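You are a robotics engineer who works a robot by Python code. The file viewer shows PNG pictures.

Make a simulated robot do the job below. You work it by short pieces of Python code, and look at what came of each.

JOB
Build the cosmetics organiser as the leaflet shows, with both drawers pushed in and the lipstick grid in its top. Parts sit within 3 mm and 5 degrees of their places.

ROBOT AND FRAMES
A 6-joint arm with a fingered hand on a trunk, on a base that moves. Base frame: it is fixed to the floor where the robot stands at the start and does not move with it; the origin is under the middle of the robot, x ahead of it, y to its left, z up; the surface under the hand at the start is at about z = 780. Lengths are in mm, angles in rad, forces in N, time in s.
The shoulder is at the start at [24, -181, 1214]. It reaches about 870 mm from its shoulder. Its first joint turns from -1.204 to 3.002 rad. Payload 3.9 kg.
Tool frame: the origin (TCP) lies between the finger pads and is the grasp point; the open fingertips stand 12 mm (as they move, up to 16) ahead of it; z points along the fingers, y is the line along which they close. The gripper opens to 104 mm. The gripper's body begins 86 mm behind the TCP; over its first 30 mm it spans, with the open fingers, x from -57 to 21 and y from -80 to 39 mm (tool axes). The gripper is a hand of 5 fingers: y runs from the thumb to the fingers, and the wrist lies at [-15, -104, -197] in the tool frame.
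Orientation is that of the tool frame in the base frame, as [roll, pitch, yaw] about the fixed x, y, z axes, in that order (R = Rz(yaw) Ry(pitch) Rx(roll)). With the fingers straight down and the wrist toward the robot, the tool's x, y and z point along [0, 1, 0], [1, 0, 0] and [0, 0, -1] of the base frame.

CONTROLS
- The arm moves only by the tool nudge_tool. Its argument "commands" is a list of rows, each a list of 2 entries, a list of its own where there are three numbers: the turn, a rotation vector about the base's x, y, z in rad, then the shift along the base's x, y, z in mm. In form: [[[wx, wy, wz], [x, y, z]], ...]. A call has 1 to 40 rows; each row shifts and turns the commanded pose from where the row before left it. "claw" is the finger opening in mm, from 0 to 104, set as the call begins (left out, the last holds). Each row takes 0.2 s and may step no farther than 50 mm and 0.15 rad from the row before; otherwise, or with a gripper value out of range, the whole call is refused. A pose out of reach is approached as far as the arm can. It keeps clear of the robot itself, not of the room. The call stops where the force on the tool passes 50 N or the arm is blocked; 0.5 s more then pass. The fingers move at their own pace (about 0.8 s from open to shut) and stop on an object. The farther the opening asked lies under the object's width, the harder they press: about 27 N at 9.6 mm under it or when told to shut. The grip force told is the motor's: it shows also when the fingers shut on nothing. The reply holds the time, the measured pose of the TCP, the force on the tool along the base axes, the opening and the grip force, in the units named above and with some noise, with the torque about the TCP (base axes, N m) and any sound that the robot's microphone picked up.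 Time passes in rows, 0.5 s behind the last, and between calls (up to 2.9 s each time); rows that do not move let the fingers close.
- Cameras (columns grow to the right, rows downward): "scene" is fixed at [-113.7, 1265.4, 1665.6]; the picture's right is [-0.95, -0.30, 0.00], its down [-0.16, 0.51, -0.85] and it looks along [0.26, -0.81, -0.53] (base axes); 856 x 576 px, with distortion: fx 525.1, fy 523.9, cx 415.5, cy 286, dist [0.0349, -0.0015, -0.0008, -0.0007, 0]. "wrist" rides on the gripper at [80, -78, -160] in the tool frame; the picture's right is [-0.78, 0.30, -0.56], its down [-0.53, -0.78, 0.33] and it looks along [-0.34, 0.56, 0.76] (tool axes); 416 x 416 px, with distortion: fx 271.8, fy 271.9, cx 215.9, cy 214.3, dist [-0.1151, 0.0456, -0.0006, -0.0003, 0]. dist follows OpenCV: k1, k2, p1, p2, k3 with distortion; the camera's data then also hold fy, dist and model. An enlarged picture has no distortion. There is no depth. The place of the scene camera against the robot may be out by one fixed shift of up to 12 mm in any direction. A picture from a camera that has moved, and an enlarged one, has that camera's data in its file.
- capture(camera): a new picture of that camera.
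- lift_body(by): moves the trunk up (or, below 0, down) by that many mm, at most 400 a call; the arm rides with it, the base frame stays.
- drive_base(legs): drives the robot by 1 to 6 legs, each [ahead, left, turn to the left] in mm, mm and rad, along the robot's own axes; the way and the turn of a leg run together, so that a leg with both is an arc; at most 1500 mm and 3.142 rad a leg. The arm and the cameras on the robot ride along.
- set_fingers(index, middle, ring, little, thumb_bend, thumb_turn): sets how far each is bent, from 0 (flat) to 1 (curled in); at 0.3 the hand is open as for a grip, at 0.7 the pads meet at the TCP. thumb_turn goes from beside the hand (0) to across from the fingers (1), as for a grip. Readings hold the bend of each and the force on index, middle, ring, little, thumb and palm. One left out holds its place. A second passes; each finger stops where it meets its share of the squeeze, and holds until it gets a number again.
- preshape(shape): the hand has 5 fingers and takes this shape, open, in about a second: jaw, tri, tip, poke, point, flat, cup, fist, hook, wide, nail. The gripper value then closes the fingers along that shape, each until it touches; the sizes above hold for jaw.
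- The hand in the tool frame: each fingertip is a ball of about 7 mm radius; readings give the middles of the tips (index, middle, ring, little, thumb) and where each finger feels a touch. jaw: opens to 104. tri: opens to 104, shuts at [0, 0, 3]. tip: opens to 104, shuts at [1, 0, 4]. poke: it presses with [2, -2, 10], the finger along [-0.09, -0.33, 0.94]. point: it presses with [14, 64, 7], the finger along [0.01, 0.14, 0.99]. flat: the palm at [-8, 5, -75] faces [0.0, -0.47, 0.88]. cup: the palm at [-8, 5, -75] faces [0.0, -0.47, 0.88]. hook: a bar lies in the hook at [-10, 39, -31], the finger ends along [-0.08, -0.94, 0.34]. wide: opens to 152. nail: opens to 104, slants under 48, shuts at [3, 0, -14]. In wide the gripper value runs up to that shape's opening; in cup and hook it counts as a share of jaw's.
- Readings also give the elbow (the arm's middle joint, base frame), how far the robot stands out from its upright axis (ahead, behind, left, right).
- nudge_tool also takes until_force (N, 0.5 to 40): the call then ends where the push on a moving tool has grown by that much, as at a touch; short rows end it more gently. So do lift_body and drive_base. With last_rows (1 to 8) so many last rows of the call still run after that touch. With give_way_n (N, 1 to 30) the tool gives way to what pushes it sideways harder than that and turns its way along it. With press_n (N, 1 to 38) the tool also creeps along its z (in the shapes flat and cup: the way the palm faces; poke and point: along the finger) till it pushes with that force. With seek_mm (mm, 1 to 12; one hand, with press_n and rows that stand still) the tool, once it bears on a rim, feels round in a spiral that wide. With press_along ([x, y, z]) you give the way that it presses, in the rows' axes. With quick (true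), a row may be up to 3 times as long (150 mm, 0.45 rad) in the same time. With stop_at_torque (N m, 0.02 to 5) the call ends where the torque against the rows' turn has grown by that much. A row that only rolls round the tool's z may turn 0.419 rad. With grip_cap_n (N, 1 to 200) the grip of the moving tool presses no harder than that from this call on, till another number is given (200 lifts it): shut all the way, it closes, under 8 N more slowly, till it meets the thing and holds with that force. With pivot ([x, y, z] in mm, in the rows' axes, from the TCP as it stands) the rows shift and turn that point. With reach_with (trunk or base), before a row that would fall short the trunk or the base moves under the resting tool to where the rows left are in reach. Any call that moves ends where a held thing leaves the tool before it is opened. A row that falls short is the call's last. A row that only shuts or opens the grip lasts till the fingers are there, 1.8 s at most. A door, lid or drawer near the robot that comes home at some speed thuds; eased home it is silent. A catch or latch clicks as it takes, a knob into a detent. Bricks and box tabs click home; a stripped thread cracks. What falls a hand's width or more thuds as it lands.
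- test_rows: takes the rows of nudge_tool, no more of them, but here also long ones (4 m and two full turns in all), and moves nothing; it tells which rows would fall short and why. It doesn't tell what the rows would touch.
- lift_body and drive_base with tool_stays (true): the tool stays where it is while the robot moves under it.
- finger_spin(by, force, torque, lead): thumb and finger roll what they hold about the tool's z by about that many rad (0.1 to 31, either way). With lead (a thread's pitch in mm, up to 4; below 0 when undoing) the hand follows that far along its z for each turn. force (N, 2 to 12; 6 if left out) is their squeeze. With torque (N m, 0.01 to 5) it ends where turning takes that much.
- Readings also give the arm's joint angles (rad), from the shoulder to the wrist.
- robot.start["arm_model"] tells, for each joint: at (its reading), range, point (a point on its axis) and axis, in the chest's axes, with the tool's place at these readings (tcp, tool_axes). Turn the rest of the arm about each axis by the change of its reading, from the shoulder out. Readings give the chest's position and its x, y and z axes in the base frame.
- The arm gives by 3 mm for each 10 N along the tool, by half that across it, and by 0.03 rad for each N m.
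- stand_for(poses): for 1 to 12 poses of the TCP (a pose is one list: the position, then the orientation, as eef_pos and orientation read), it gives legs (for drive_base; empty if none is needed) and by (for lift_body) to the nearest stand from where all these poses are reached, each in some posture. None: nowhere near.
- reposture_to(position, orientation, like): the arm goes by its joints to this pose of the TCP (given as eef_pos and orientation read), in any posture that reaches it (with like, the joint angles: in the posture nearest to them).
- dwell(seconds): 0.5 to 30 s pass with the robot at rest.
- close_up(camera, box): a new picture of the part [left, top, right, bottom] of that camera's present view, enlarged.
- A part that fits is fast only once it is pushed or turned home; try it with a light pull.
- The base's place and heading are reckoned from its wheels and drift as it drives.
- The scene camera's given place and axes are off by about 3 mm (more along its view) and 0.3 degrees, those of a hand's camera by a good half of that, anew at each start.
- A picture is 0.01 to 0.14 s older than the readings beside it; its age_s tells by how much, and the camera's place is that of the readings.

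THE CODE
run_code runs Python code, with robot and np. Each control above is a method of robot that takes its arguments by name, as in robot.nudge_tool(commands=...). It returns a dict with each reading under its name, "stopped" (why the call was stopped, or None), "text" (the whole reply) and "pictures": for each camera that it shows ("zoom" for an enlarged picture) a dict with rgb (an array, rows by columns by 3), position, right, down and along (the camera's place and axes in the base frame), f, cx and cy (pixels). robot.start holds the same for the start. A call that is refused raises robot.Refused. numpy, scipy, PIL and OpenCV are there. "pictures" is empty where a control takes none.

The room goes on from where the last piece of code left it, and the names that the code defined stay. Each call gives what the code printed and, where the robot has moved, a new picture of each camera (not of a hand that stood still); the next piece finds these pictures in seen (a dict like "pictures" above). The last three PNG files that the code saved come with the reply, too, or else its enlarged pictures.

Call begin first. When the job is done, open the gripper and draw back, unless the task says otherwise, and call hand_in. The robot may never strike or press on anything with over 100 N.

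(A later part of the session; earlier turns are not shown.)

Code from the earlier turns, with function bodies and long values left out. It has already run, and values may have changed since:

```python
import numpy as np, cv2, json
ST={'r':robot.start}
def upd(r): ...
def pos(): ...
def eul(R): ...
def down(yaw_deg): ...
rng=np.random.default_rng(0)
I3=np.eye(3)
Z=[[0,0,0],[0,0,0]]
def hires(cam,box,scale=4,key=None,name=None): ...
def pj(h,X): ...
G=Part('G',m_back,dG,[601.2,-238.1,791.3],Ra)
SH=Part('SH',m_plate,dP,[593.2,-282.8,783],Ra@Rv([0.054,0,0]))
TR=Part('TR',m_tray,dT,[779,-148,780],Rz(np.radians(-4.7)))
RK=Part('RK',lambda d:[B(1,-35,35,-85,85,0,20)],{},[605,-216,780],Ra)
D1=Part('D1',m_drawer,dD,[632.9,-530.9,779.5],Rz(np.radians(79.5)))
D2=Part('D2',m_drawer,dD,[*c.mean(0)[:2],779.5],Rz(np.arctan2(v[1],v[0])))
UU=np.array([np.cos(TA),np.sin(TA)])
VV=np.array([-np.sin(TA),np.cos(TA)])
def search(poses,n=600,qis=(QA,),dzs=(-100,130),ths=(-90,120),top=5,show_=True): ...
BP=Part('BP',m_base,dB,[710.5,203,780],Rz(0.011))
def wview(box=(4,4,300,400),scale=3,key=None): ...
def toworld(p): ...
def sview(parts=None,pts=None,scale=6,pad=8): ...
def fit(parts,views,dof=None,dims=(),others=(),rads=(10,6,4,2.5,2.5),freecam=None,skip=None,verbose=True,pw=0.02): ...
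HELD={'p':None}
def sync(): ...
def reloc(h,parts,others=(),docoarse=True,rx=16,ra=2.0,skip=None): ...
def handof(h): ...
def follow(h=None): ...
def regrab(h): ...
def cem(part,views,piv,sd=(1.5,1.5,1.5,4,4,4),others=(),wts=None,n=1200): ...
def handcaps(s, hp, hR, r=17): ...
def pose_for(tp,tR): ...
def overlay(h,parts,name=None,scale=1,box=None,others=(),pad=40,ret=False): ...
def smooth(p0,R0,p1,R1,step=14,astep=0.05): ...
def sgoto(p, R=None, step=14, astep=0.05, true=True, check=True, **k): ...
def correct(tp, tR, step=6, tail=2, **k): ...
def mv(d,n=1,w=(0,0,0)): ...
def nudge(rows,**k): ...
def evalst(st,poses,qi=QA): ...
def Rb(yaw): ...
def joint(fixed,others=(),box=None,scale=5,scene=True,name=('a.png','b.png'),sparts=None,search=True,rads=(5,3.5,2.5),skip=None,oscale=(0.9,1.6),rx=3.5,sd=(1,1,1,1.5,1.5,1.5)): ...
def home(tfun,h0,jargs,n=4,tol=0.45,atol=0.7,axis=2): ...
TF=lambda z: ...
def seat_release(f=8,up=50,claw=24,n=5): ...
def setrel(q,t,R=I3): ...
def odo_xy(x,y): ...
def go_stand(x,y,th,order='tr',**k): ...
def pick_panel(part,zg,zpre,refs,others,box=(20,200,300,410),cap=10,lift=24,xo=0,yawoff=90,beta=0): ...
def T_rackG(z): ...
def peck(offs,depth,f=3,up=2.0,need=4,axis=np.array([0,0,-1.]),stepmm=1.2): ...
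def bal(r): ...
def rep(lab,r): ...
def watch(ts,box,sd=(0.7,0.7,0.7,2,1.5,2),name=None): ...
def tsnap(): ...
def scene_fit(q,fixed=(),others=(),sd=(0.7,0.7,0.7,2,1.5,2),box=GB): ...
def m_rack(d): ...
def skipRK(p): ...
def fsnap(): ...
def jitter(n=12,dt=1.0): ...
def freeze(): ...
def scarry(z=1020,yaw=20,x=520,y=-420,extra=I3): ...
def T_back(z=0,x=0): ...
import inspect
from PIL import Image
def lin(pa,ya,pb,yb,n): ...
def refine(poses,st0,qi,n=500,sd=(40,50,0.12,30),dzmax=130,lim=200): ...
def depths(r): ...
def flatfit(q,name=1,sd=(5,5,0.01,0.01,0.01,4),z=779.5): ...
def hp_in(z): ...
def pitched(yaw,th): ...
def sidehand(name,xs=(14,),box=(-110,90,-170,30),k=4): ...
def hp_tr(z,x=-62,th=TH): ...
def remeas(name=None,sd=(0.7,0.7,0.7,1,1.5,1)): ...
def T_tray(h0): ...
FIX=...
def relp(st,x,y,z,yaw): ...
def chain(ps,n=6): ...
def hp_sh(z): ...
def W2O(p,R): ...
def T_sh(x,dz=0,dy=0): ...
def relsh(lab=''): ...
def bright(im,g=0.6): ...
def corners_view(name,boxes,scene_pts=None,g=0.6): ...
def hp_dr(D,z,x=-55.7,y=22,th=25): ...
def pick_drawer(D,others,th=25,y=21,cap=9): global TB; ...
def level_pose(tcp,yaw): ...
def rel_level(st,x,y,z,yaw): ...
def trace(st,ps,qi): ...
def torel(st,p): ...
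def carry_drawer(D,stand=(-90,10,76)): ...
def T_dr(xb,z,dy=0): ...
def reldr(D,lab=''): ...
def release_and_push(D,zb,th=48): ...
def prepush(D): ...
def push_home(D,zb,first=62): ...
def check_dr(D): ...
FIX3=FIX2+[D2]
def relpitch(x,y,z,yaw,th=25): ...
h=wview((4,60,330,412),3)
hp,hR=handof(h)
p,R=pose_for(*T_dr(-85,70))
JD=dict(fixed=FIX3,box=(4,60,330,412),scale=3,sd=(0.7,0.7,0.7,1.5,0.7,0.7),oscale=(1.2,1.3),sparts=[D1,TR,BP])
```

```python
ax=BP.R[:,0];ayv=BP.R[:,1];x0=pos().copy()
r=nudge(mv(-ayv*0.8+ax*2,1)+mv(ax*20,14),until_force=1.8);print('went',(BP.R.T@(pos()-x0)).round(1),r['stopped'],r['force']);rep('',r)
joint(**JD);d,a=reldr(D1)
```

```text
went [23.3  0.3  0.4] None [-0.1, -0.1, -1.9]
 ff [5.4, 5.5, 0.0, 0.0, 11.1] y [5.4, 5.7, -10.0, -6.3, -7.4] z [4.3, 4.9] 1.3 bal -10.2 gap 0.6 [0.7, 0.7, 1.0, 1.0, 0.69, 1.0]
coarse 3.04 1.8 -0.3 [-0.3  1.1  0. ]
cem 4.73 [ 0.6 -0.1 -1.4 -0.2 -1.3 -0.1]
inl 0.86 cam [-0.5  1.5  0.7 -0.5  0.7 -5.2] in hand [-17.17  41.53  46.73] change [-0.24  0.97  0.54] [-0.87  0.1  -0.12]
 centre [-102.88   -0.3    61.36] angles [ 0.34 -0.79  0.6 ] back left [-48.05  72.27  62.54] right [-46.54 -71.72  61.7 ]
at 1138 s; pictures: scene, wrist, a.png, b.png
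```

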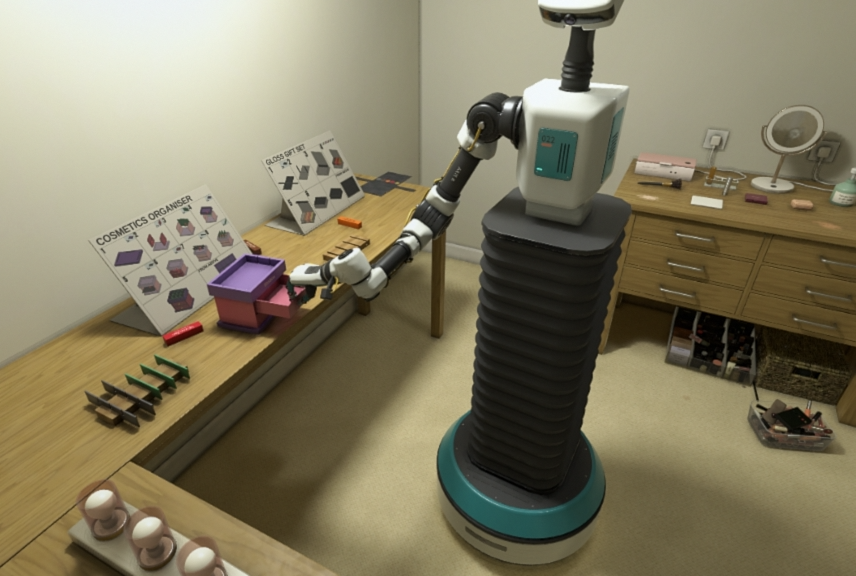

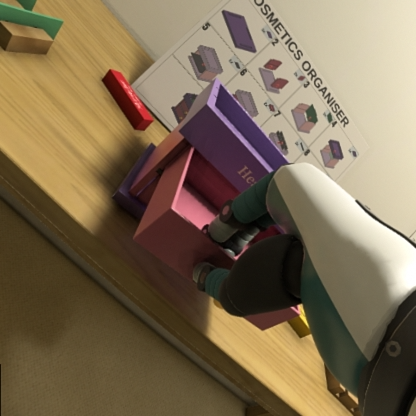

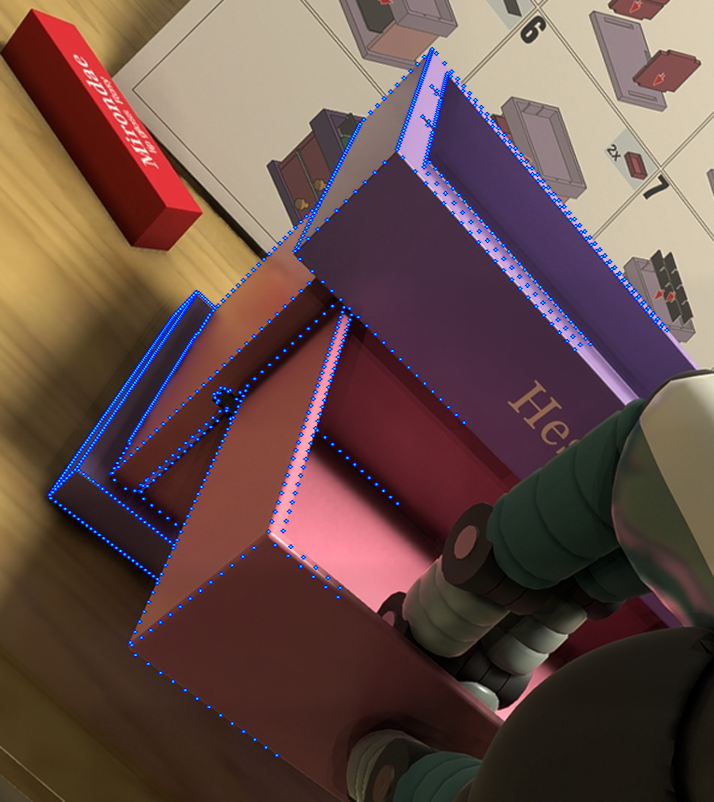

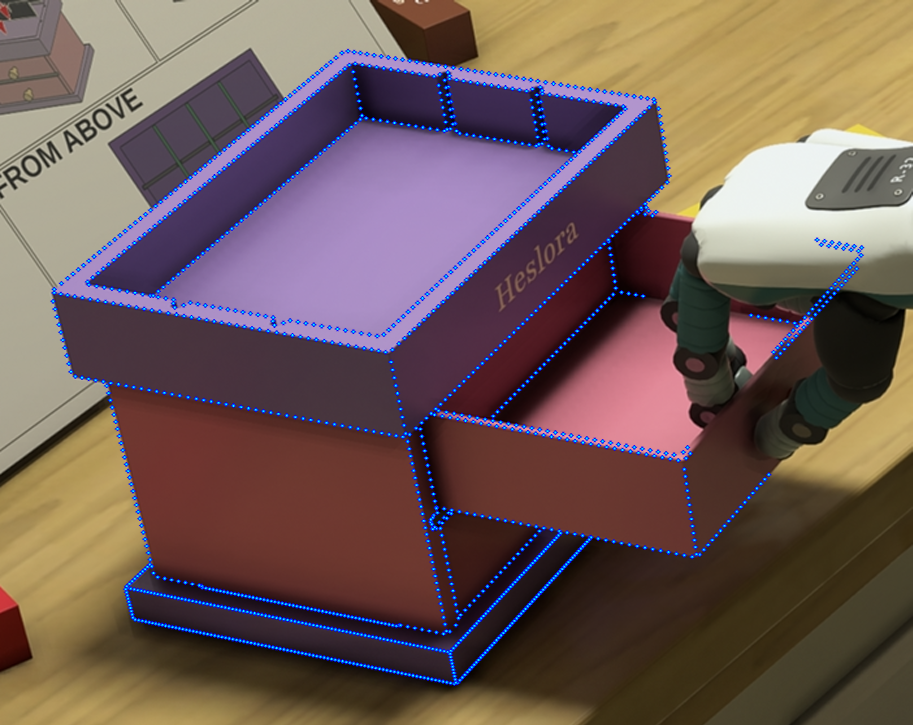

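```python
x0=pos().copy()
r=nudge(mv(ayv*0.6+ax*4,2)+mv(ax*45,20),until_force=2.2);print('went',(BP.R.T@(pos()-x0)).round(1),r['stopped'],r['force']);rep('',r)
r=nudge([Z]*3);print(r['mean force'],r['moment'])
joint(**JD);d,a=reldr(D1)
def release_dr(D,zb,th=48):
    ax=BP.R[:,0]
    r=nudge([Z]*4,claw=14);rep('open',r);HELD['p']=None;toworld(D)
    r=nudge(smooth(np.zeros(3),I3,[0,0,33],I3,5),until_force=2.5);print(r['stopped'],r['force'])
    assert not r['stopped']
    r=nudge(smooth(np.zeros(3),I3,-ax*62,I3,9),claw=5)
    xf=(BP.R.T@(D.p-BP.p))[0]-55.6
    R=BP.R@pitched(0,th);T=np.array(ST['r']['fingertips'][:2]).mean(0)
    tgt=BP.p+BP.R@[xf-22-9-14,0,zb+20];p=tgt-R@T
    sgoto(p+[0,0,25]-ax*10,R,step=8,astep=0.05);sgoto(p,R,step=6)
if d[0]>-58:
    release_dr(D1,60.6);FIX2=FIX+[SH,D2];prepush(D1)
```

```text
went [47.8 -1.1  0.2] None [0.9, 1.0, -2.0]
 ff [5.5, 5.6, 0.1, 0.1, 11.1] y [5.4, 5.7, -10.0, -6.3, -7.4] z [4.3, 4.9] 1.3 bal -16.6 gap 0.6 [0.7, 0.7, 1.0, 1.0, 0.69, 1.0]
[0.16, 0.39, -1.21] [0.03, 0.05, 0.08]
coarse 2.98 1.63 0.0 [ 0. -1.  0.]
cem 4.1 [ 0.3 -0.5  0.1  2.2  1.6  0.1]
inl 0.87 cam [ 0.7 -0.3 -0.7 -0.4 -0.   0.3] in hand [-16.56  39.84  45.9 ] change [ 0.61 -1.69 -0.82] [1.25 0.29 0.3 ]
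 centre [-56.77  -0.02  62.19] angles [0.69 0.42 0.21] back left [-1.43 72.18 62.65] right [ -0.91 -71.81  60.91]
open ff [0.0, 0.0, 0.0, 0.0, 0.0] y [14.7, 14.2, -6.6, -8.2, -15.1] z [4.0, 3.2] 3.5 bal 0.0 gap 16.8 [0.65, 0.65, 0.95, 0.96, 0.63, 1.0]
None [-0.2, -0.1, 0.8]
coarse 2.74 1.54 -0.30000000000000004 [4. 0. 0.]
fit n 395 med 0.47 inl 0.84
   cam 0 [ 2.69  2.41 -0.54 -1.62  1.27 -7.46]
reloc: moved [ 1.8 -0.1 -1.2] BP [722.1 136.5 780.8] [ 0.1  -0.07 -4.35]
 centre [-64.02   0.15  62.2 ] angles [0.69 0.42 0.21] back left [-8.69 72.35 62.66] right [ -8.16 -71.64  60.92]
[[-155.6   10.2   82.2]
 [-155.9   -8.2   81.2]
 [-209.9  -23.6  109.2]
 [-216.   -34.4  112.7]
 [-169.7    1.3   66.4]]
at 1155 s; pictures: scene, wrist, a.png, b.png
```

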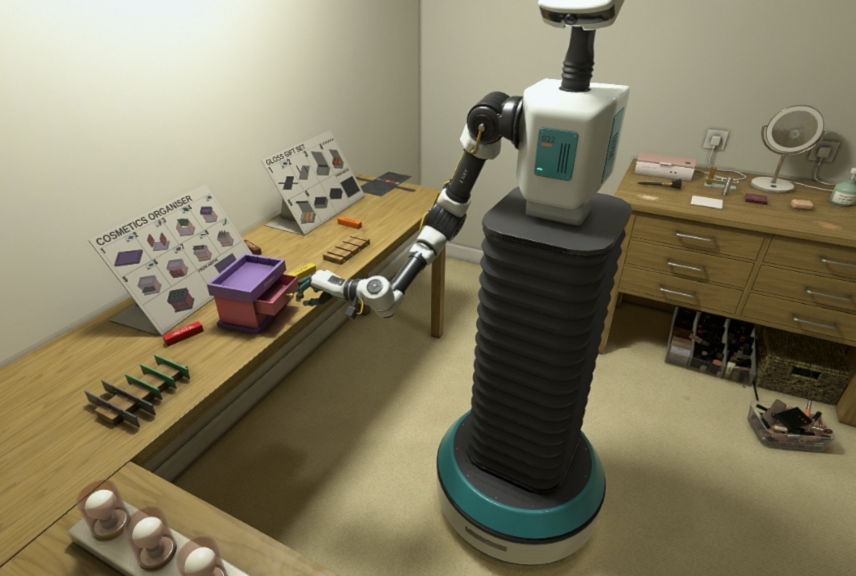

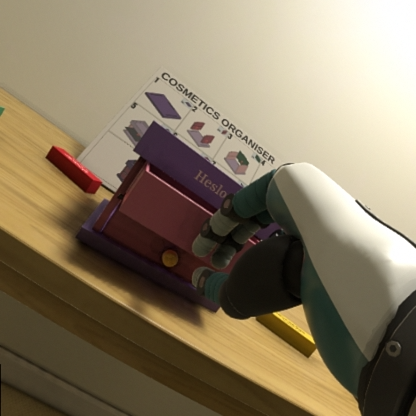

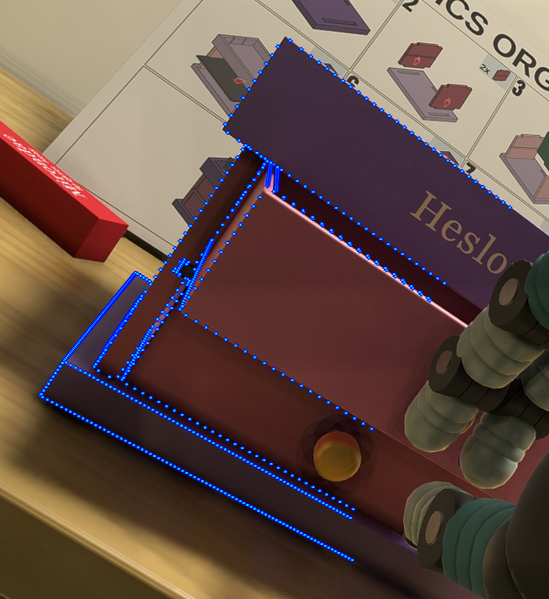

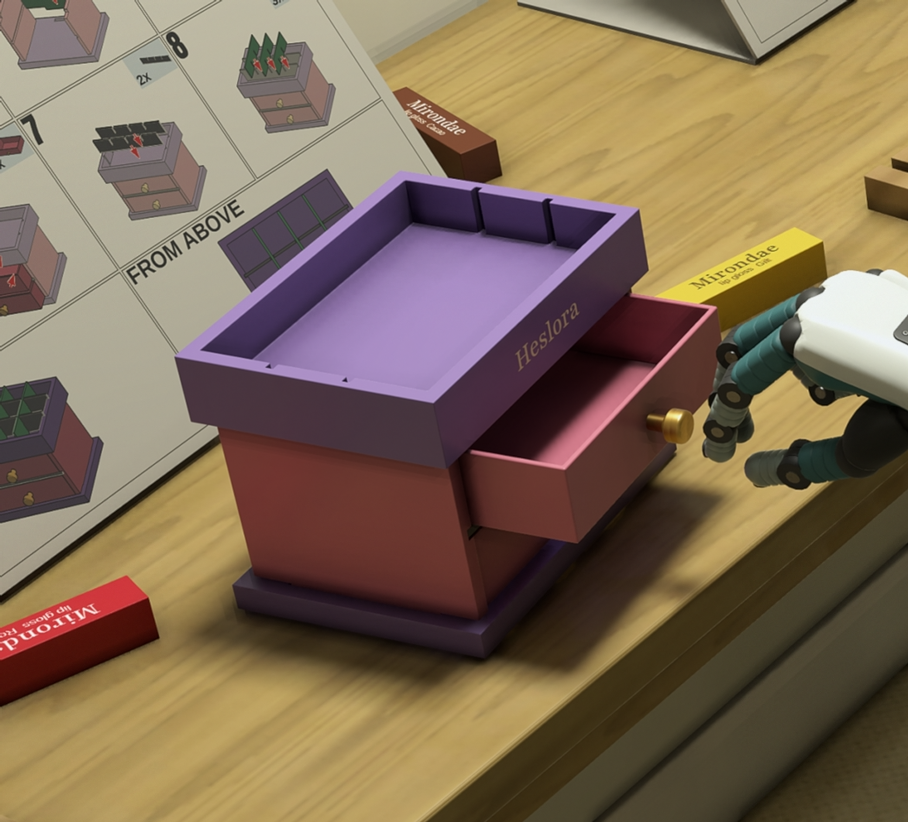

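```python
push_home(D1,60.6,first=61)
```

```text
went [61.  -2.2  0.7] None [0.0, -0.2, 0.5]
 ff [0.0, 0.4, 0.0, 0.1, 0.0] y [9.3, 8.5, -6.7, -8.2, -11.8] z [3.5, 4.0] 3.6 bal -7.3 gap 6.2 [0.68, 0.68, 0.95, 0.96, 0.67, 1.0]
went [70.8 -2.7 -0.1] stopped in row 15: the force on the tool changed by as much as was asked; the commanded pose now lies on the row's line, as far along as the tool got [-2.2, 0.1, 0.2]
 ff [0.8, 1.3, 0.1, 0.0, 0.1] y [8.3, 8.5, -6.7, -8.2, -11.8] z [3.8, 4.0] 3.6 bal -7.8 gap 5.4 [0.68, 0.68, 0.95, 0.96, 0.67, 1.0]
[-3.0, 0.44, 0.57] [[5.3, 11.1, 12.7], [-4.7, 14.8, 8.3], None, None, None]
[[-86.8   8.3  80.5]
 [-87.7  -9.9  80.1]]
coarse 2.88 1.88 -0.09999999999999998 [3. 0. 0.]
fit n 595 med 0.48 inl 0.86
   cam 0 [ 3.54  0.29 -2.35 -3.33  0.6  -1.73]
reloc: moved [-0.4  0.7  1.4] BP [721.7 137.2 782.2] [ 0.19 -0.02 -4.35]
fit n 1868 med 0.32 inl 0.85
   D1 [718.49 138.09 843.38] rpy [ 0.19 -0.02 -3.6 ] sd [1.08 0.99 0.38 1.48]
   cam 0 [ 0.14  0.16 -0.41 -0.5  -0.95 -0.43]
   cam 1 [ 1.1  -2.14 -1.82  0.14 -0.19 -0.1 ]
 centre [-3.3   0.89 61.19] angles [0.   0.   0.75] back left [51.36 73.61 61.19] right [ 53.24 -70.38  61.19]
at 1166 s; pictures: scene, wrist, a.png, b.png
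```

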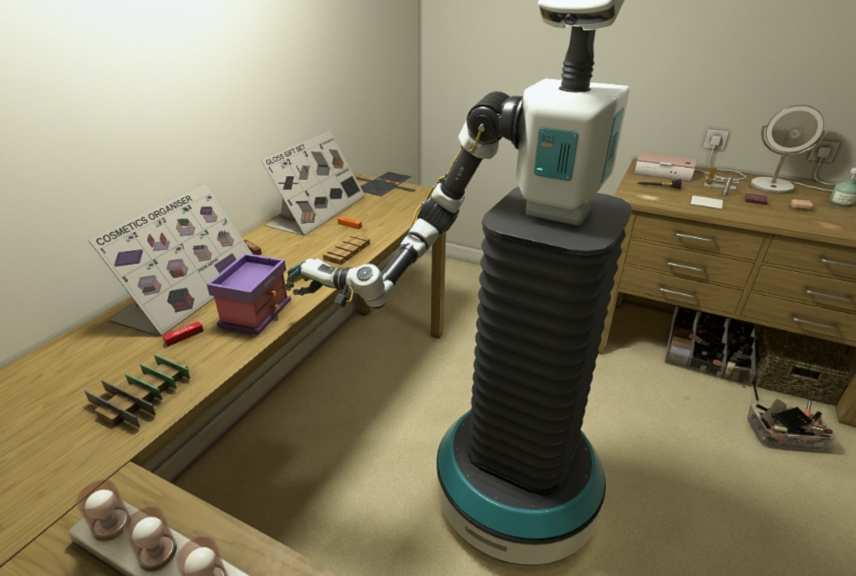

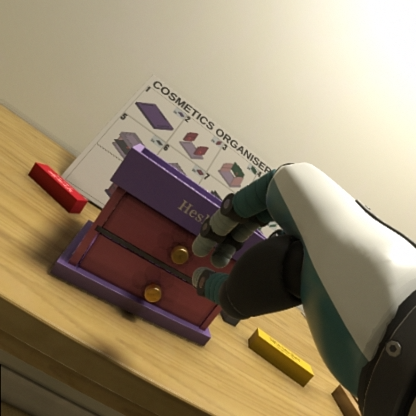

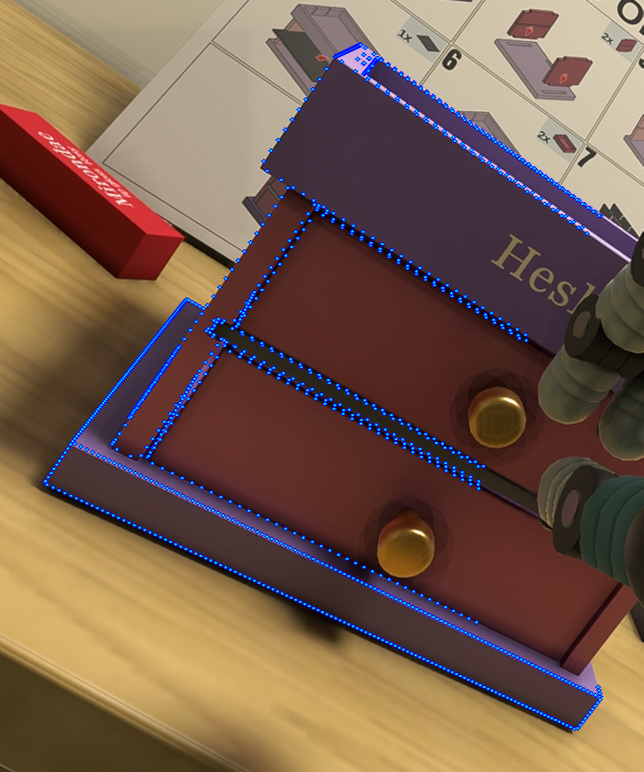

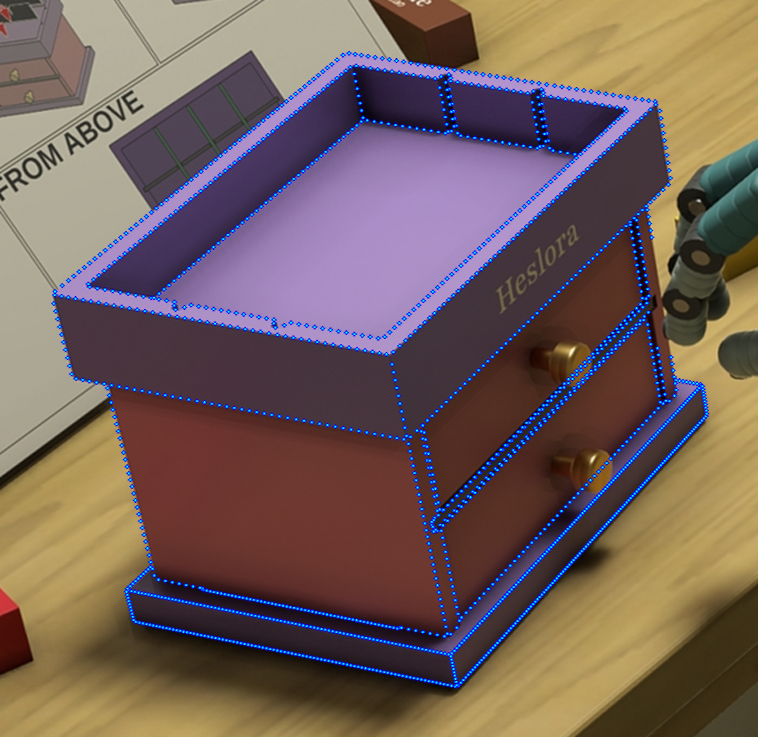

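```python
setrel(D1,[-2.5,0,60.7]);F=FIX+[SH,D2]
h=wview((100,200,240,340),6);h0=wview((4,20,330,412),3)
s=sview(FIX,pad=10);hp,hR=handof(h0);handcaps(s,hp,hR)
vs=fit(F,[h0,s],dof={'-':''},others=[D1],freecam=[(3,3,1.5,2,2,10),(3,0.3)],rads=(5,3,2.5))
def knobs(g,name,sc=3,L=22,rad=8):
    im=bright(g['rgb'],0.7);U=[]
    for D in (D1,D2):
        a=np.linspace(0,2*np.pi,24)
        for x,rr in ((-55.6-L,rad),(-55.6,4.5)):
            X=D.p+np.stack([np.full(24,x),rr*np.cos(a),20+rr*np.sin(a)],1)@D.R.T;U.append(pj(g,X))
    U=np.vstack(U);b=[int(U[:,0].min()-45),int(U[:,1].min()-30),int(U[:,0].max()+45),int(U[:,1].max()+30)]
    c=cv2.resize(im[b[1]:b[3],b[0]:b[2]],None,fx=sc,fy=sc,interpolation=cv2.INTER_CUBIC)
    for u in U: cv2.circle(c,tuple(np.int32((u-b[:2]+0.5)*sc)),2,(0,255,255),-1)
    Image.fromarray(c).save(name)
knobs(vs[0],'a.png');knobs(vs[1],'b.png',4)
```

```text
fit n 1832 med 0.35 inl 0.85
   cam 0 [ 0.06  0.13 -0.27 -0.53 -0.61 -0.32]
   cam 1 [ 1.14 -2.14 -1.83  0.14 -0.19 -0.12]
at 1166 s; pictures: a.png, b.png
```

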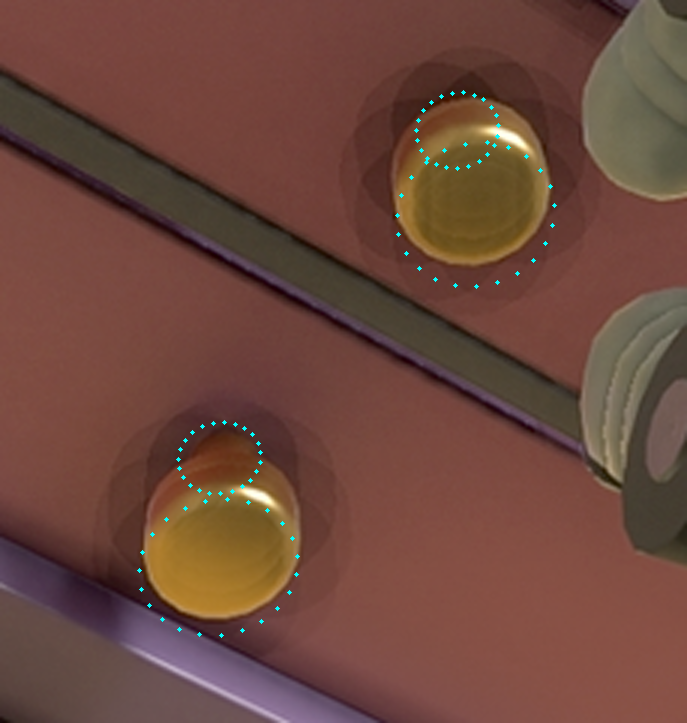

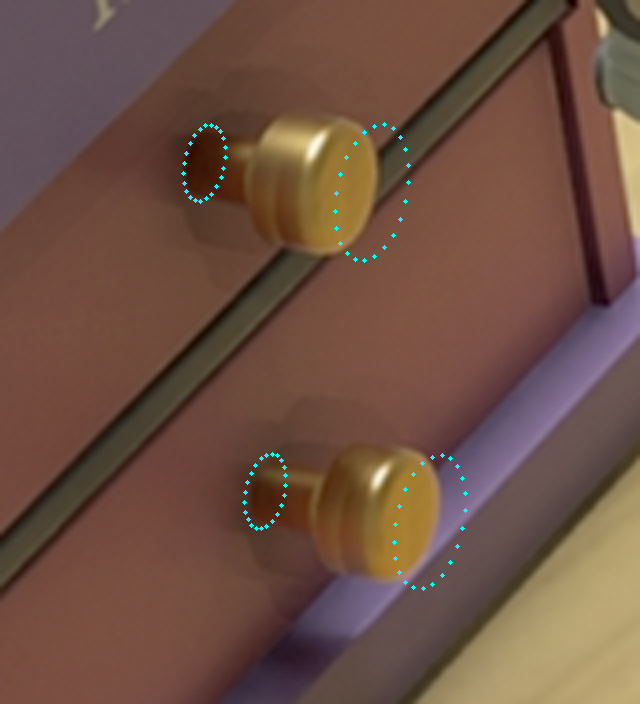

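```python
setrel(D1,[-2.3,0,60.7]);FIXA=FIX+[SH,D2,D1]
s=hires('scene',[78,348,198,432],6);Image.fromarray(bright(s['rgb'],0.75)).save('a.png')
s=hires('scene',[160,225,245,320],6);Image.fromarray(cv2.resize(bright(s['rgb'],0.8),None,fx=1.6,fy=1.6,interpolation=cv2.INTER_CUBIC)).save('b.png')
```

```text
at 1166 s; pictures: a.png, b.png
```

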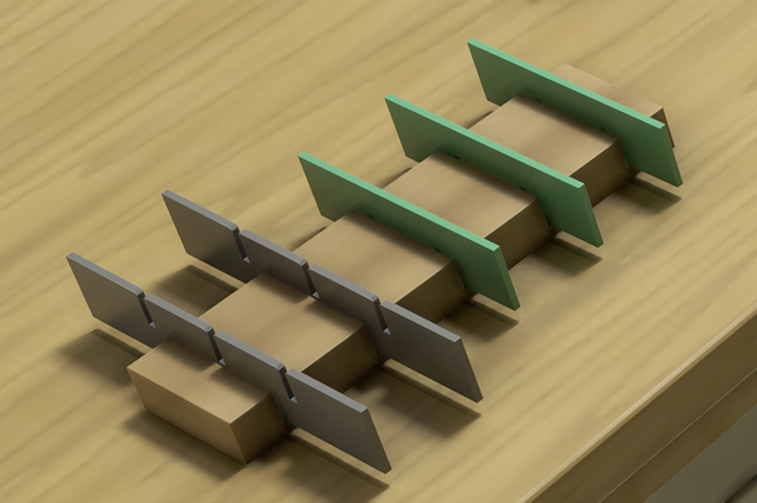

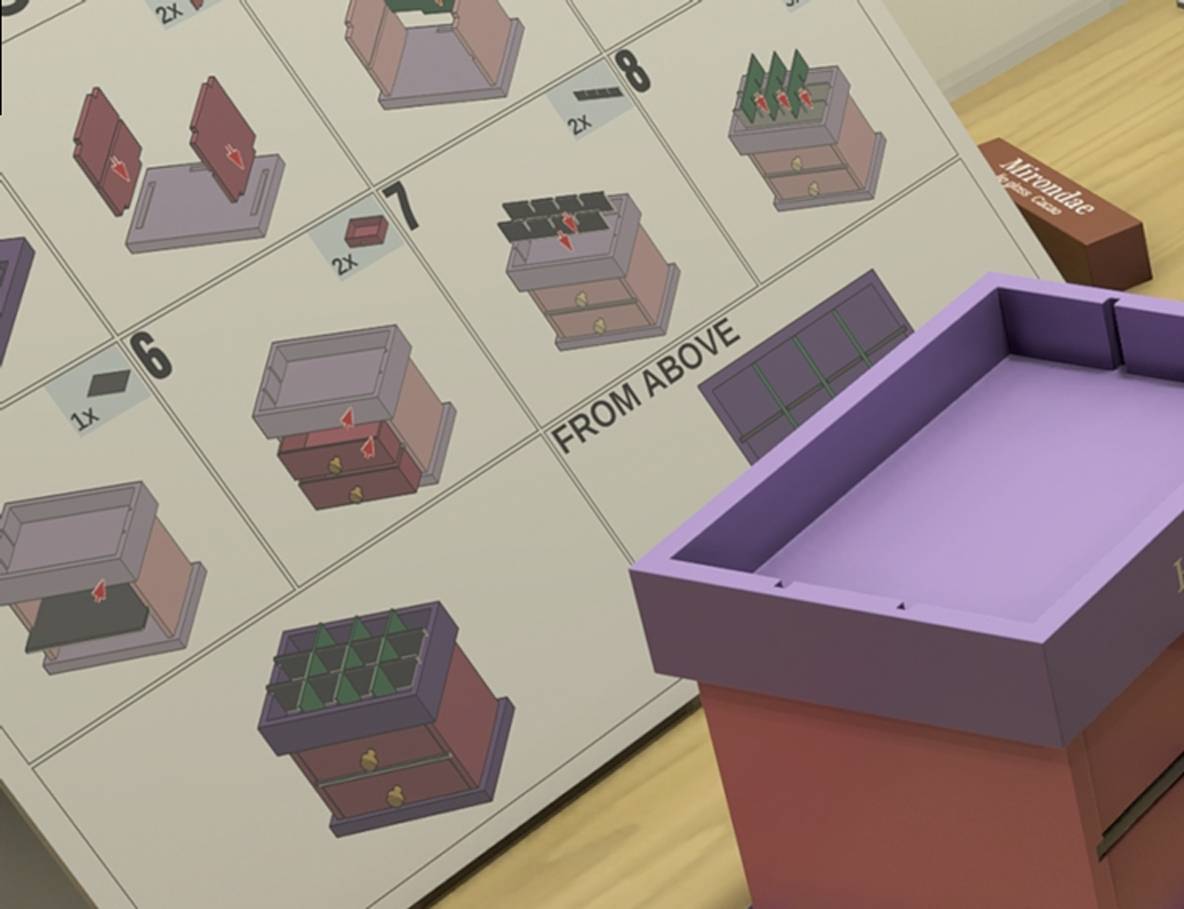

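```python
A=lambda *a: np.array(a,float)
pg=[(A(790,650,810),down(80)),(A(790,650,960),down(80)),(A(750,430,980),down(40)),(A(728,206,960),down(0)),(A(690,206,920),down(0))]
print('grey both');o=search(pg,n=300,qis=(A(0.8,0.5,0,1.0,0.9,-1.2,-0.9),),dzs=(0,0),ths=(10,100),top=4)
pc=[(A(775,572,810),down(80)),(A(760,492,810),down(80)),(A(770,530,960),down(80)),(A(709,247,960),down(90)),(A(709,247,925),down(90)),(A(709,165,925),down(90))]
print('green both');o=search(pc,n=300,qis=(A(0.6,0.5,0,1.0,0.9,-1.2,-0.9),),dzs=(0,0),ths=(10,100),top=4)
```

```text
grey both
green both
at 1166 s; pictures: none, as the robot has not moved
```

```python
def scan(poses,qi,n=500,us=(60,200),vs=(-100,510),ths=(20,110),dzs=(-120,0),top=5):
    out=[]
    for i in range(n):
        u,v=rng.uniform(*us),rng.uniform(*vs);xy=UU*u+VV*v;st=(xy[0],xy[1],np.radians(rng.uniform(*ths)),rng.uniform(*dzs))
        mm,Q,sm=evalst(st,poses,qi)
        if mm>0: out.append((min(mm,sm/120),mm,sm,st,Q))
    out.sort(key=lambda a:-a[0])
    for sc,mm,sm,st,Q in out[:top]: print('  m %.2f s %.0f st %.0f %.0f %.0fdeg dz %.0f'%(mm,sm,st[0],st[1],np.degrees(st[2]),st[3]),Q[0].round(2),Q[-1].round(2))
    return out
print('grey both');o=scan(pg,A(0.6,0.4,0,0.9,0.6,-1.2,-0.5),n=400,vs=(200,510),ths=(30,120))
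print('green both');o=scan(pc,A(0.6,0.4,0,0.9,0.6,-1.2,-0.5),n=400,vs=(0,400),ths=(30,120))
```

```text
grey both
green both
  m 0.31 s 32 st 153 319 31deg dz -108 [ 0.96 -0.1   0.    0.65  0.43 -1.17 -0.88] [ 0.04  1.28  0.    1.82  1.77 -1.24 -0.85]
  m 0.34 s 18 st 154 322 32deg dz -88 [ 0.91 -0.06  0.    0.68  0.45 -1.15 -0.89] [-0.17  1.47  0.    1.81  1.95 -1.   -0.96]
  m 0.37 s 12 st 162 315 35deg dz -40 [ 0.92 -0.03  0.    0.52  0.5  -1.   -0.95] [-0.39  1.55  0.    1.81  2.06 -0.78 -1.06]
  m 0.26 s 8 st 180 299 32deg dz -102 [ 0.86 -0.14  0.    0.81  0.36 -1.21 -0.82] [-0.25  1.6   0.    1.95  2.   -0.85 -0.88]
  m 0.01 s 32 st 214 221 32deg dz -113 [ 1.   -0.27  0.    0.55  0.27 -1.05 -0.73] [ 0.05  1.09  0.    2.15  1.48 -1.3  -0.49]
at 1166 s; pictures: none, as the robot has not moved
```

```python
pg=[(A(790,650,810),down(80)),(A(783,611,900),down(80)),(A(750,430,960),down(40)),(A(728,206,955),down(0)),(A(690,206,920),down(0))]
print('grey both');o=scan(pg,A(0.8,0.3,0,0.7,0.6,-1.1,-0.7),n=500,us=(-100,150),vs=(300,510),ths=(20,90),dzs=(-150,0))
pc=[(A(775,572,810),down(80)),(A(760,492,900),down(80)),(A(740,400,960),down(20)),(A(720,300,960),down(-40)),(A(709,247,955),down(-90)),(A(709,247,925),down(-90)),(A(709,165,925),down(-90))]
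print('green both');o=scan(pc,A(0.8,0.3,0,0.7,0.6,-1.1,-0.7),n=500,us=(-100,150),vs=(200,510),ths=(10,90),dzs=(-150,0))
```

```text
grey both
green both
at 1166 s; pictures: none, as the robot has not moved
```

```python
print('pick');o=scan([(A(790,650,810),down(80)),(A(760,492,810),down(80)),(A(775,572,960),down(80))],A(0.3,0.5,0,1.2,0.9,-1.3,-0.7),n=300,us=(40,200),vs=(300,510),ths=(30,90),dzs=(0,0))
print('grey place');o=scan([(A(728,206,955),down(0)),(A(690,206,920),down(0)),(A(690,206,990),down(0))],A(0.1,0.5,0,1.5,0.2,-1.3,0.7),n=300,us=(-60,200),vs=(300,510),ths=(-10,60),dzs=(0,0))
print('green place -90');o=scan([(A(709,247,985),down(-90)),(A(709,247,925),down(-90)),(A(709,165,925),down(-90))],A(0.1,0.4,0,1.5,-0.6,-1.3,2.0),n=300,us=(-60,200),vs=(300,510),ths=(-30,60),dzs=(0,0))
print('green place 90');o=scan([(A(709,247,985),down(90)),(A(709,247,925),down(90)),(A(709,165,925),down(90))],A(0.4,0.5,0,1.4,0.9,-1.3,-0.7),n=300,us=(0,200),vs=(0,400),ths=(0,70),dzs=(0,0))
```

```text
pick
  m 0.68 s 75 st 202 357 58deg dz 0 [ 0.47  0.3   0.    1.09  0.63 -1.03 -0.64] [ 0.21  0.64  0.    1.8   0.84 -1.33 -0.24]
  m 0.61 s 78 st 206 384 53deg dz 0 [ 0.47  0.25  0.    1.12  0.61 -1.07 -0.68] [ 0.25  0.57  0.    1.81  0.82 -1.4  -0.31]
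  m 0.60 s 75 st 247 341 58deg dz 0 [ 0.38  0.22  0.    1.25  0.52 -1.06 -0.54] [ 0.17  0.53  0.    1.92  0.71 -1.4  -0.18]
  m 0.59 s 81 st 252 292 61deg dz 0 [ 0.45  0.21  0.    1.13  0.48 -1.01 -0.5 ] [ 0.24  0.47  0.    1.85  0.63 -1.42 -0.17]
  m 0.71 s 71 st 190 383 57deg dz 0 [ 0.44  0.34  0.    1.11  0.69 -1.04 -0.66] [ 0.17  0.72  0.    1.8   0.92 -1.28 -0.25]
grey place
  m 0.66 s 78 st 65 492 18deg dz 0 [ 0.41  0.55  0.    1.44  0.37 -1.24  0.23] [ 0.29  0.65  0.    1.69  0.45 -1.35  0.36]
  m 0.71 s 77 st 37 500 20deg dz 0 [ 0.46  0.6   0.    1.32  0.42 -1.19  0.21] [ 0.31  0.72  0.    1.6   0.49 -1.29  0.36]
  m 0.64 s 79 st 65 476 18deg dz 0 [ 0.41  0.53  0.    1.46  0.34 -1.26  0.26] [ 0.29  0.63  0.    1.71  0.41 -1.37  0.38]
  m 0.63 s 93 st 29 446 13deg dz 0 [ 0.68  0.27  0.    1.15  0.15 -1.2   0.1 ] [ 0.57  0.31  0.    1.44  0.18 -1.38  0.16]
  m 0.63 s 86 st 32 439 21deg dz 0 [ 0.49  0.48  0.    1.36  0.28 -1.24  0.27] [ 0.37  0.56  0.    1.62  0.33 -1.38  0.37]
green place -90
  m 0.24 s 44 st 41 498 19deg dz 0 [ 0.88  0.2   0.    0.79 -0.52 -1.77  1.65] [ 0.85  0.32  0.    0.61 -0.43 -1.54  1.67]
  m 0.23 s 48 st 49 487 17deg dz 0 [ 0.88  0.14  0.    0.8  -0.56 -1.78  1.65] [ 0.84  0.27  0.    0.64 -0.47 -1.56  1.67]
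  m 0.21 s 61 st 79 502 12deg dz 0 [ 0.83  0.07  0.    0.91 -0.61 -1.8   1.6 ] [ 0.78  0.2   0.    0.77 -0.5  -1.6   1.62]
  m 0.20 s 62 st 81 499 12deg dz 0 [ 0.83  0.06  0.    0.91 -0.62 -1.8   1.6 ] [ 0.78  0.2   0.    0.78 -0.51 -1.6   1.62]
  m 0.20 s 50 st 36 500 23deg dz 0 [ 0.82  0.29  0.    0.88 -0.45 -1.81  1.65] [ 0.77  0.41  0.    0.71 -0.35 -1.58  1.67]
green place 90
  m 0.62 s 63 st 90 -8 62deg dz 0 [ 0.41  0.71  0.    1.54  1.01 -1.39 -0.49] [ 0.06  0.94  0.    1.62  1.25 -1.09 -0.53]
  m 0.50 s 62 st 57 11 49deg dz 0 [ 0.77  0.36  0.    1.15  0.76 -1.51 -0.8 ] [ 0.54  0.52  0.    1.26  0.95 -1.41 -0.85]
  m 0.58 s 60 st 76 112 52deg dz 0 [ 0.38  0.75  0.    1.58  1.14 -1.43 -0.62] [ 0.08  0.96  0.    1.57  1.39 -1.16 -0.75]
  m 0.53 s 59 st 170 37 55deg dz 0 [ 0.25  0.6   0.    1.89  0.92 -1.47 -0.36] [-0.11  0.9   0.    1.94  1.12 -1.08 -0.37]
  m 0.49 s 73 st 61 39 51deg dz 0 [ 0.65  0.48  0.    1.31  0.87 -1.52 -0.74] [ 0.41  0.66  0.    1.38  1.08 -1.37 -0.8 ]
at 1166 s; pictures: none, as the robot has not moved
```

```python
r=nudge([Z]*2,claw=18)
sgoto(*W2O([530,215,985],pitched(0,25)),step=14,astep=0.06)
sgoto(*relpitch(540,-450,1020,-30,0),true=False,step=16,astep=0.07)
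scarry(z=1000,yaw=22,x=470,y=-400)
go_stand(200,360,57,'rt');sync()
sgoto(*W2O([800,570,930],down(80)),step=12);upd(robot.dwell(seconds=0.5))
hA=wview((4,60,330,412),4);Image.fromarray(hA['rgb']).save('a.png')
```

```text
t 1183.4 pos [ 825.5  466.1 1000.9] ori [179.9  -0.1 165.2] F [0.1, 0.7, -0.1] M [0.0, 0.06, 0.02] gap 17.9 gf 0.1 stop None
   q [0.164, 0.873, 0.0, 1.859, 1.028, -1.272, -0.155] base [221.9, 333.0, 0.919] ff [0.1, 0.0, 0.1, 0.0, 0.0, 0.0] chest [207.5, 306.6, 1326.1]
at 1186 s; pictures: scene, wrist, a.png
```

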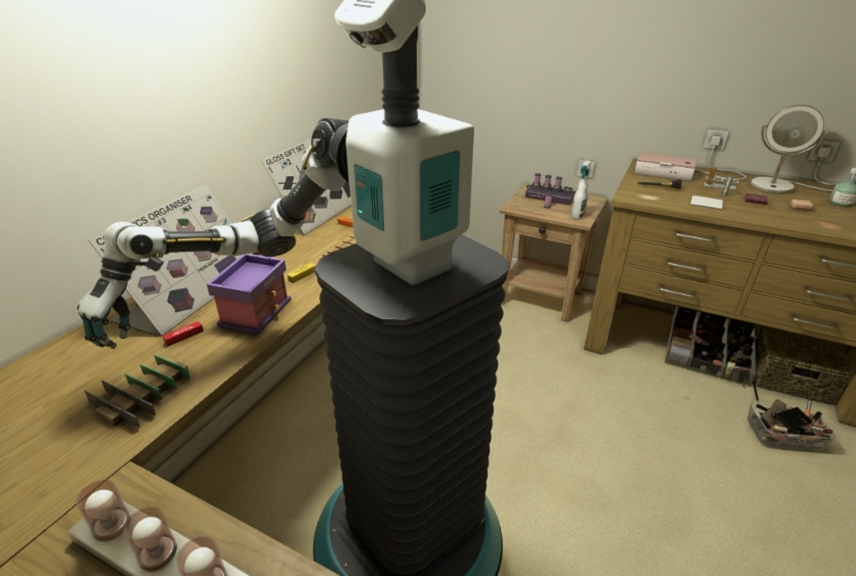

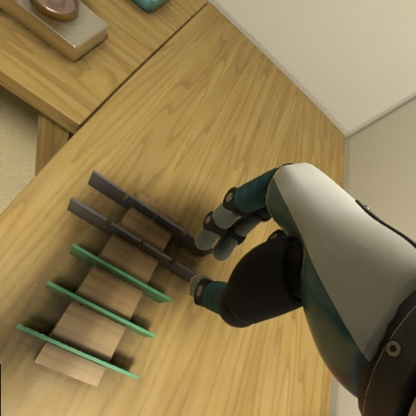

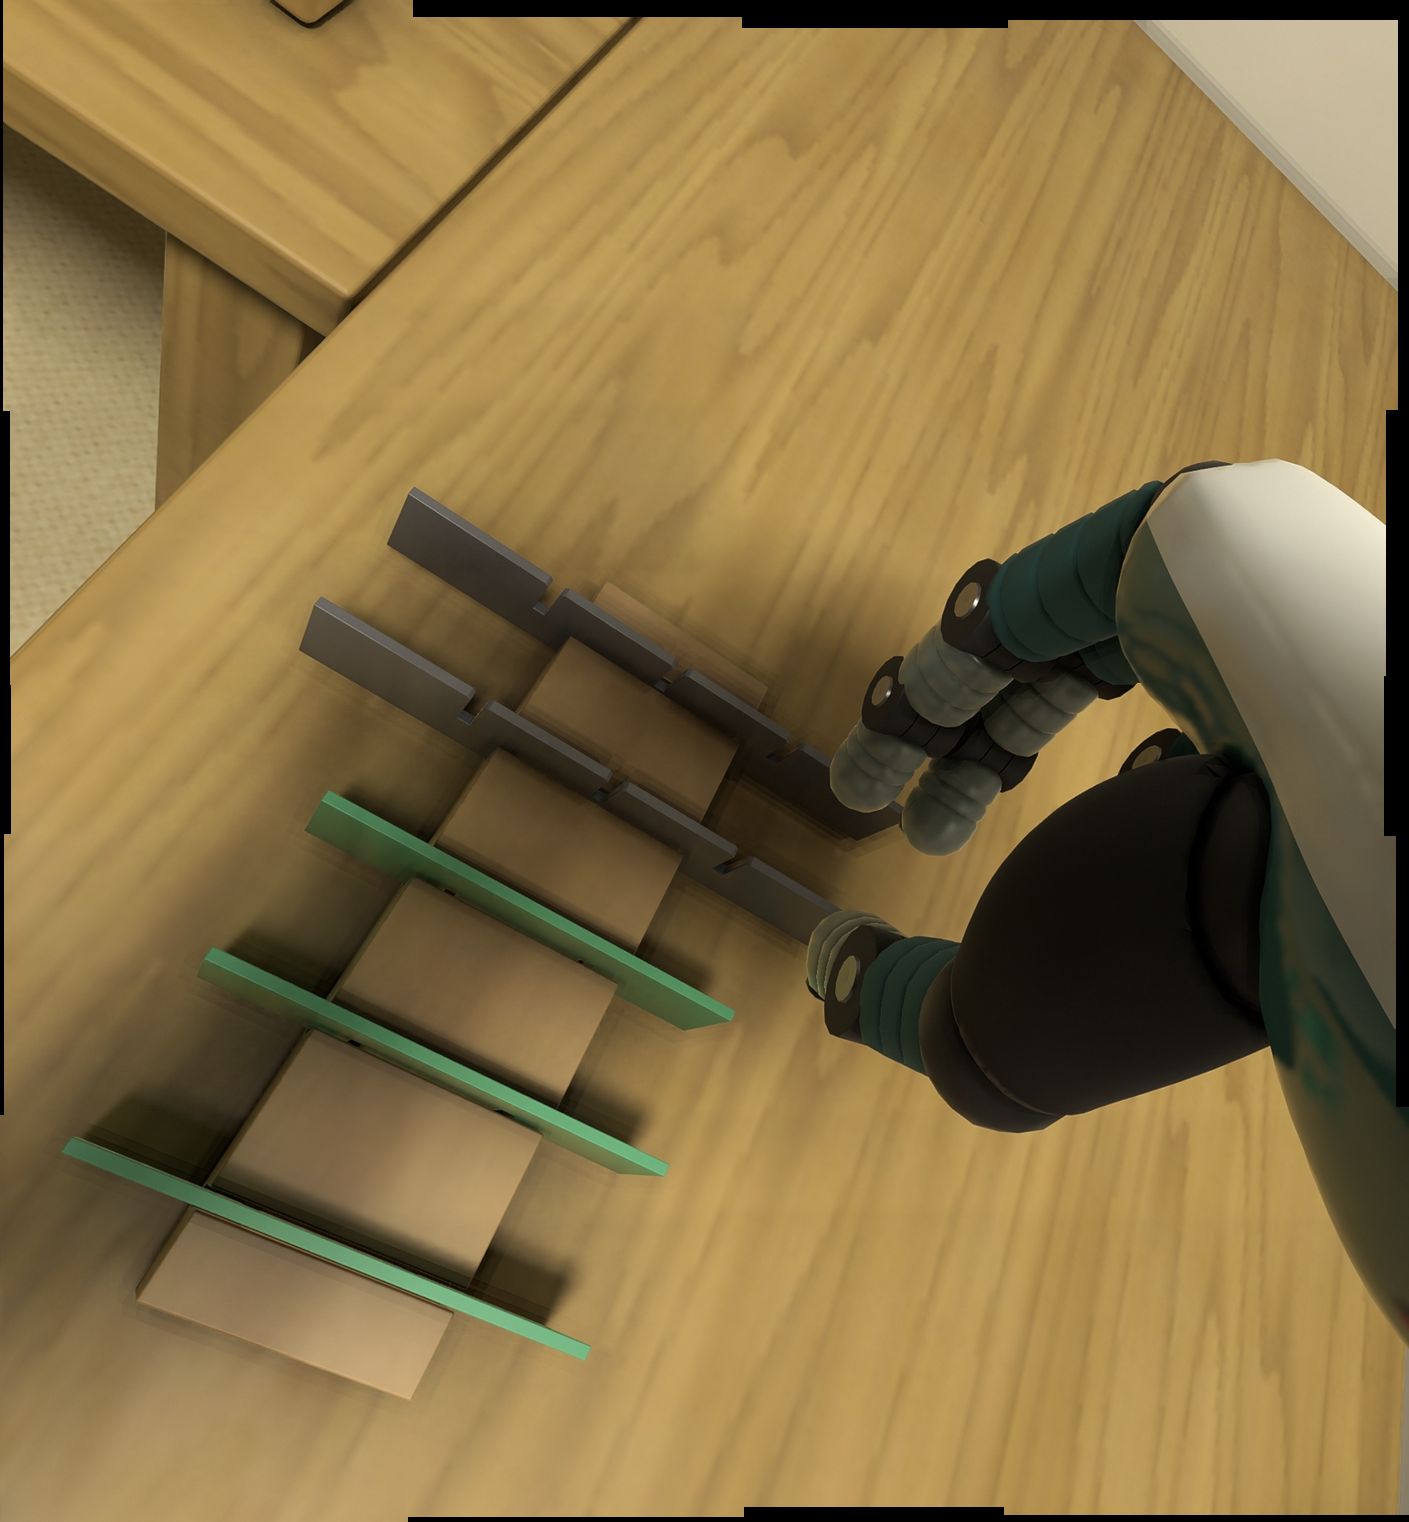

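```python
sgoto(*W2O([800,470,925],down(62)),step=12);upd(robot.dwell(seconds=0.5))
hB=wview((4,60,330,412),4);Image.fromarray(cv2.resize(hB['rgb'],None,fx=0.6,fy=0.6,interpolation=cv2.INTER_AREA)).save('a.png')
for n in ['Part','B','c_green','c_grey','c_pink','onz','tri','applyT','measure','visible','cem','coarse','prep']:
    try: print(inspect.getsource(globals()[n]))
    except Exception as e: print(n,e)
print(SH.col,G.col,RK.col,SH.ds)
```

```text
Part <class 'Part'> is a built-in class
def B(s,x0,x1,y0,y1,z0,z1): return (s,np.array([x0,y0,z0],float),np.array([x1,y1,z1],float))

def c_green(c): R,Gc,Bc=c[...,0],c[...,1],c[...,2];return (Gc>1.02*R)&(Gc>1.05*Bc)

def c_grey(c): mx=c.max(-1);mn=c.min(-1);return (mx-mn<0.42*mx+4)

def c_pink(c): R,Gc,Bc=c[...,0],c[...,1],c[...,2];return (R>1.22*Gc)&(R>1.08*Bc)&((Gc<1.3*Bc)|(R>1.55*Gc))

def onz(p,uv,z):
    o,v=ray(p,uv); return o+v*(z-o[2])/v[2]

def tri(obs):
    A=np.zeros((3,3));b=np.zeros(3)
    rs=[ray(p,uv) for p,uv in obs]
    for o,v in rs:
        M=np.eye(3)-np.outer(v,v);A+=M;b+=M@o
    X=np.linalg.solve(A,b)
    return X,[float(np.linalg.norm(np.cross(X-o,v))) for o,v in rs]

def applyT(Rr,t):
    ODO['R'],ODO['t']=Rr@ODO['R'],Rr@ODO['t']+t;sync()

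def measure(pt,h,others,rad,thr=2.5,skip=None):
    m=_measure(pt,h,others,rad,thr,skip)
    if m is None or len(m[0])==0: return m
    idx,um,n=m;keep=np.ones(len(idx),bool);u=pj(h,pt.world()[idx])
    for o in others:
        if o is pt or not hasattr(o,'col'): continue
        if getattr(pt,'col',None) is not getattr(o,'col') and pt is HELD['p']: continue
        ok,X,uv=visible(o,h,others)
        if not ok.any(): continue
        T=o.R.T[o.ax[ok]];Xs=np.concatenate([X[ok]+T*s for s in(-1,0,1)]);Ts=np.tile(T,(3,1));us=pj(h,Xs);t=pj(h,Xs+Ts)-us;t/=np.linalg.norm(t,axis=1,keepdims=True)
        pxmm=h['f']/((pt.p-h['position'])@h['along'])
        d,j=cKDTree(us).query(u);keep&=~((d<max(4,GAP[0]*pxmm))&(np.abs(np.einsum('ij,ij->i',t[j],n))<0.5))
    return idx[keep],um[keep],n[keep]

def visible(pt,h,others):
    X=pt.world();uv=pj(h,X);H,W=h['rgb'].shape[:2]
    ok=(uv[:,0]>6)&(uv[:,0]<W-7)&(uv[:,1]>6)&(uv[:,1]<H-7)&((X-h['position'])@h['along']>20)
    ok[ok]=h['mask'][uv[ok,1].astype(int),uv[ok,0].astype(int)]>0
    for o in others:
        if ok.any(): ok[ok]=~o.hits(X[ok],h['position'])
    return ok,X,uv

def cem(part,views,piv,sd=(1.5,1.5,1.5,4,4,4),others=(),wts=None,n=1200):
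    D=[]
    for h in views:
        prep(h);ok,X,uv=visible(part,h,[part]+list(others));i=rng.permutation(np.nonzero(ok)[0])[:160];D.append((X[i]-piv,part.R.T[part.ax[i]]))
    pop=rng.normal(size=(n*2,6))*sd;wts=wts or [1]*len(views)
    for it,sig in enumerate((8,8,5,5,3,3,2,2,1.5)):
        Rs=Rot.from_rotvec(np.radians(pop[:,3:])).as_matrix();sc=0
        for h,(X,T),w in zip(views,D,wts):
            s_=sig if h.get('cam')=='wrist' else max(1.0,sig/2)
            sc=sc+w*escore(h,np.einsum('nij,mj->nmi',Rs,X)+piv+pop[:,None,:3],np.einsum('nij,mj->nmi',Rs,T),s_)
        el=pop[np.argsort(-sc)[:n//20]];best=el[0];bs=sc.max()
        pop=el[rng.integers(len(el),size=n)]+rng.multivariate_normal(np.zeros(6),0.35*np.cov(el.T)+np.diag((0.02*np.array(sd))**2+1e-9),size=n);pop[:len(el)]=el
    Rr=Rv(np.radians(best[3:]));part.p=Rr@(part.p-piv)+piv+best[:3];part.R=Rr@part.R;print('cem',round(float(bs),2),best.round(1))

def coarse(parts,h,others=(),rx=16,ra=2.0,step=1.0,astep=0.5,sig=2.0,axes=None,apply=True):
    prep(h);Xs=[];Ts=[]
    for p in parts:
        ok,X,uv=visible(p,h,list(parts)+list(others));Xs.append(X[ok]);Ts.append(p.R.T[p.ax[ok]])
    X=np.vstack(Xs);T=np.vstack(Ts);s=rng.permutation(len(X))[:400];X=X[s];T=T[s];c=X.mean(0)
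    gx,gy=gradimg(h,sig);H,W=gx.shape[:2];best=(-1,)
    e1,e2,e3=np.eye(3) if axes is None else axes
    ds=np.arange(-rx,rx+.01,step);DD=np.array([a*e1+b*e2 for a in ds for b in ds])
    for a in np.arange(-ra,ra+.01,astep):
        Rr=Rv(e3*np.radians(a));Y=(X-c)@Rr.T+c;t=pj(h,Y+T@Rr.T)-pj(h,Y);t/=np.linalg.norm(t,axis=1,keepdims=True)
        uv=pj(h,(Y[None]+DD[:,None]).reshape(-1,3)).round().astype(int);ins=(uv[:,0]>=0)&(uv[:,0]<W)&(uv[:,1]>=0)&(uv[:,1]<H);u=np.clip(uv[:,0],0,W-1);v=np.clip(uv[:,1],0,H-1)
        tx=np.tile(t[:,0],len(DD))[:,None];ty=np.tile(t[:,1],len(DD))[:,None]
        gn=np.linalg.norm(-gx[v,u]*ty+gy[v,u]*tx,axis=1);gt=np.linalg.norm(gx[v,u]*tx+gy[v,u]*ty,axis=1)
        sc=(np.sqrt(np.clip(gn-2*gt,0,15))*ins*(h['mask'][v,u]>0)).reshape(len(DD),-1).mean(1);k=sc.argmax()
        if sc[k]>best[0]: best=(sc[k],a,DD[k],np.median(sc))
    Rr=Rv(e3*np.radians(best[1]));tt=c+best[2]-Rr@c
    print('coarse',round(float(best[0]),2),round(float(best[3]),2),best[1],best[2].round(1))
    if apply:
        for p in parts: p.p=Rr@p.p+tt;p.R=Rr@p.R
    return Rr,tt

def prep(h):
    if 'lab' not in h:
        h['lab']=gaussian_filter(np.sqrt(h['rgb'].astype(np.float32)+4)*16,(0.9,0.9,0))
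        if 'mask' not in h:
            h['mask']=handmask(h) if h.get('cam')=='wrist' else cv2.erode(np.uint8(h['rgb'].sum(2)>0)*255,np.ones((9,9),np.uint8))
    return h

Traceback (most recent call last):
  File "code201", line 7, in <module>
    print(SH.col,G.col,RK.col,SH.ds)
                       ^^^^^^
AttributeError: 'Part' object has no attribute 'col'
at 1189 s; pictures: scene, wrist, a.png
```

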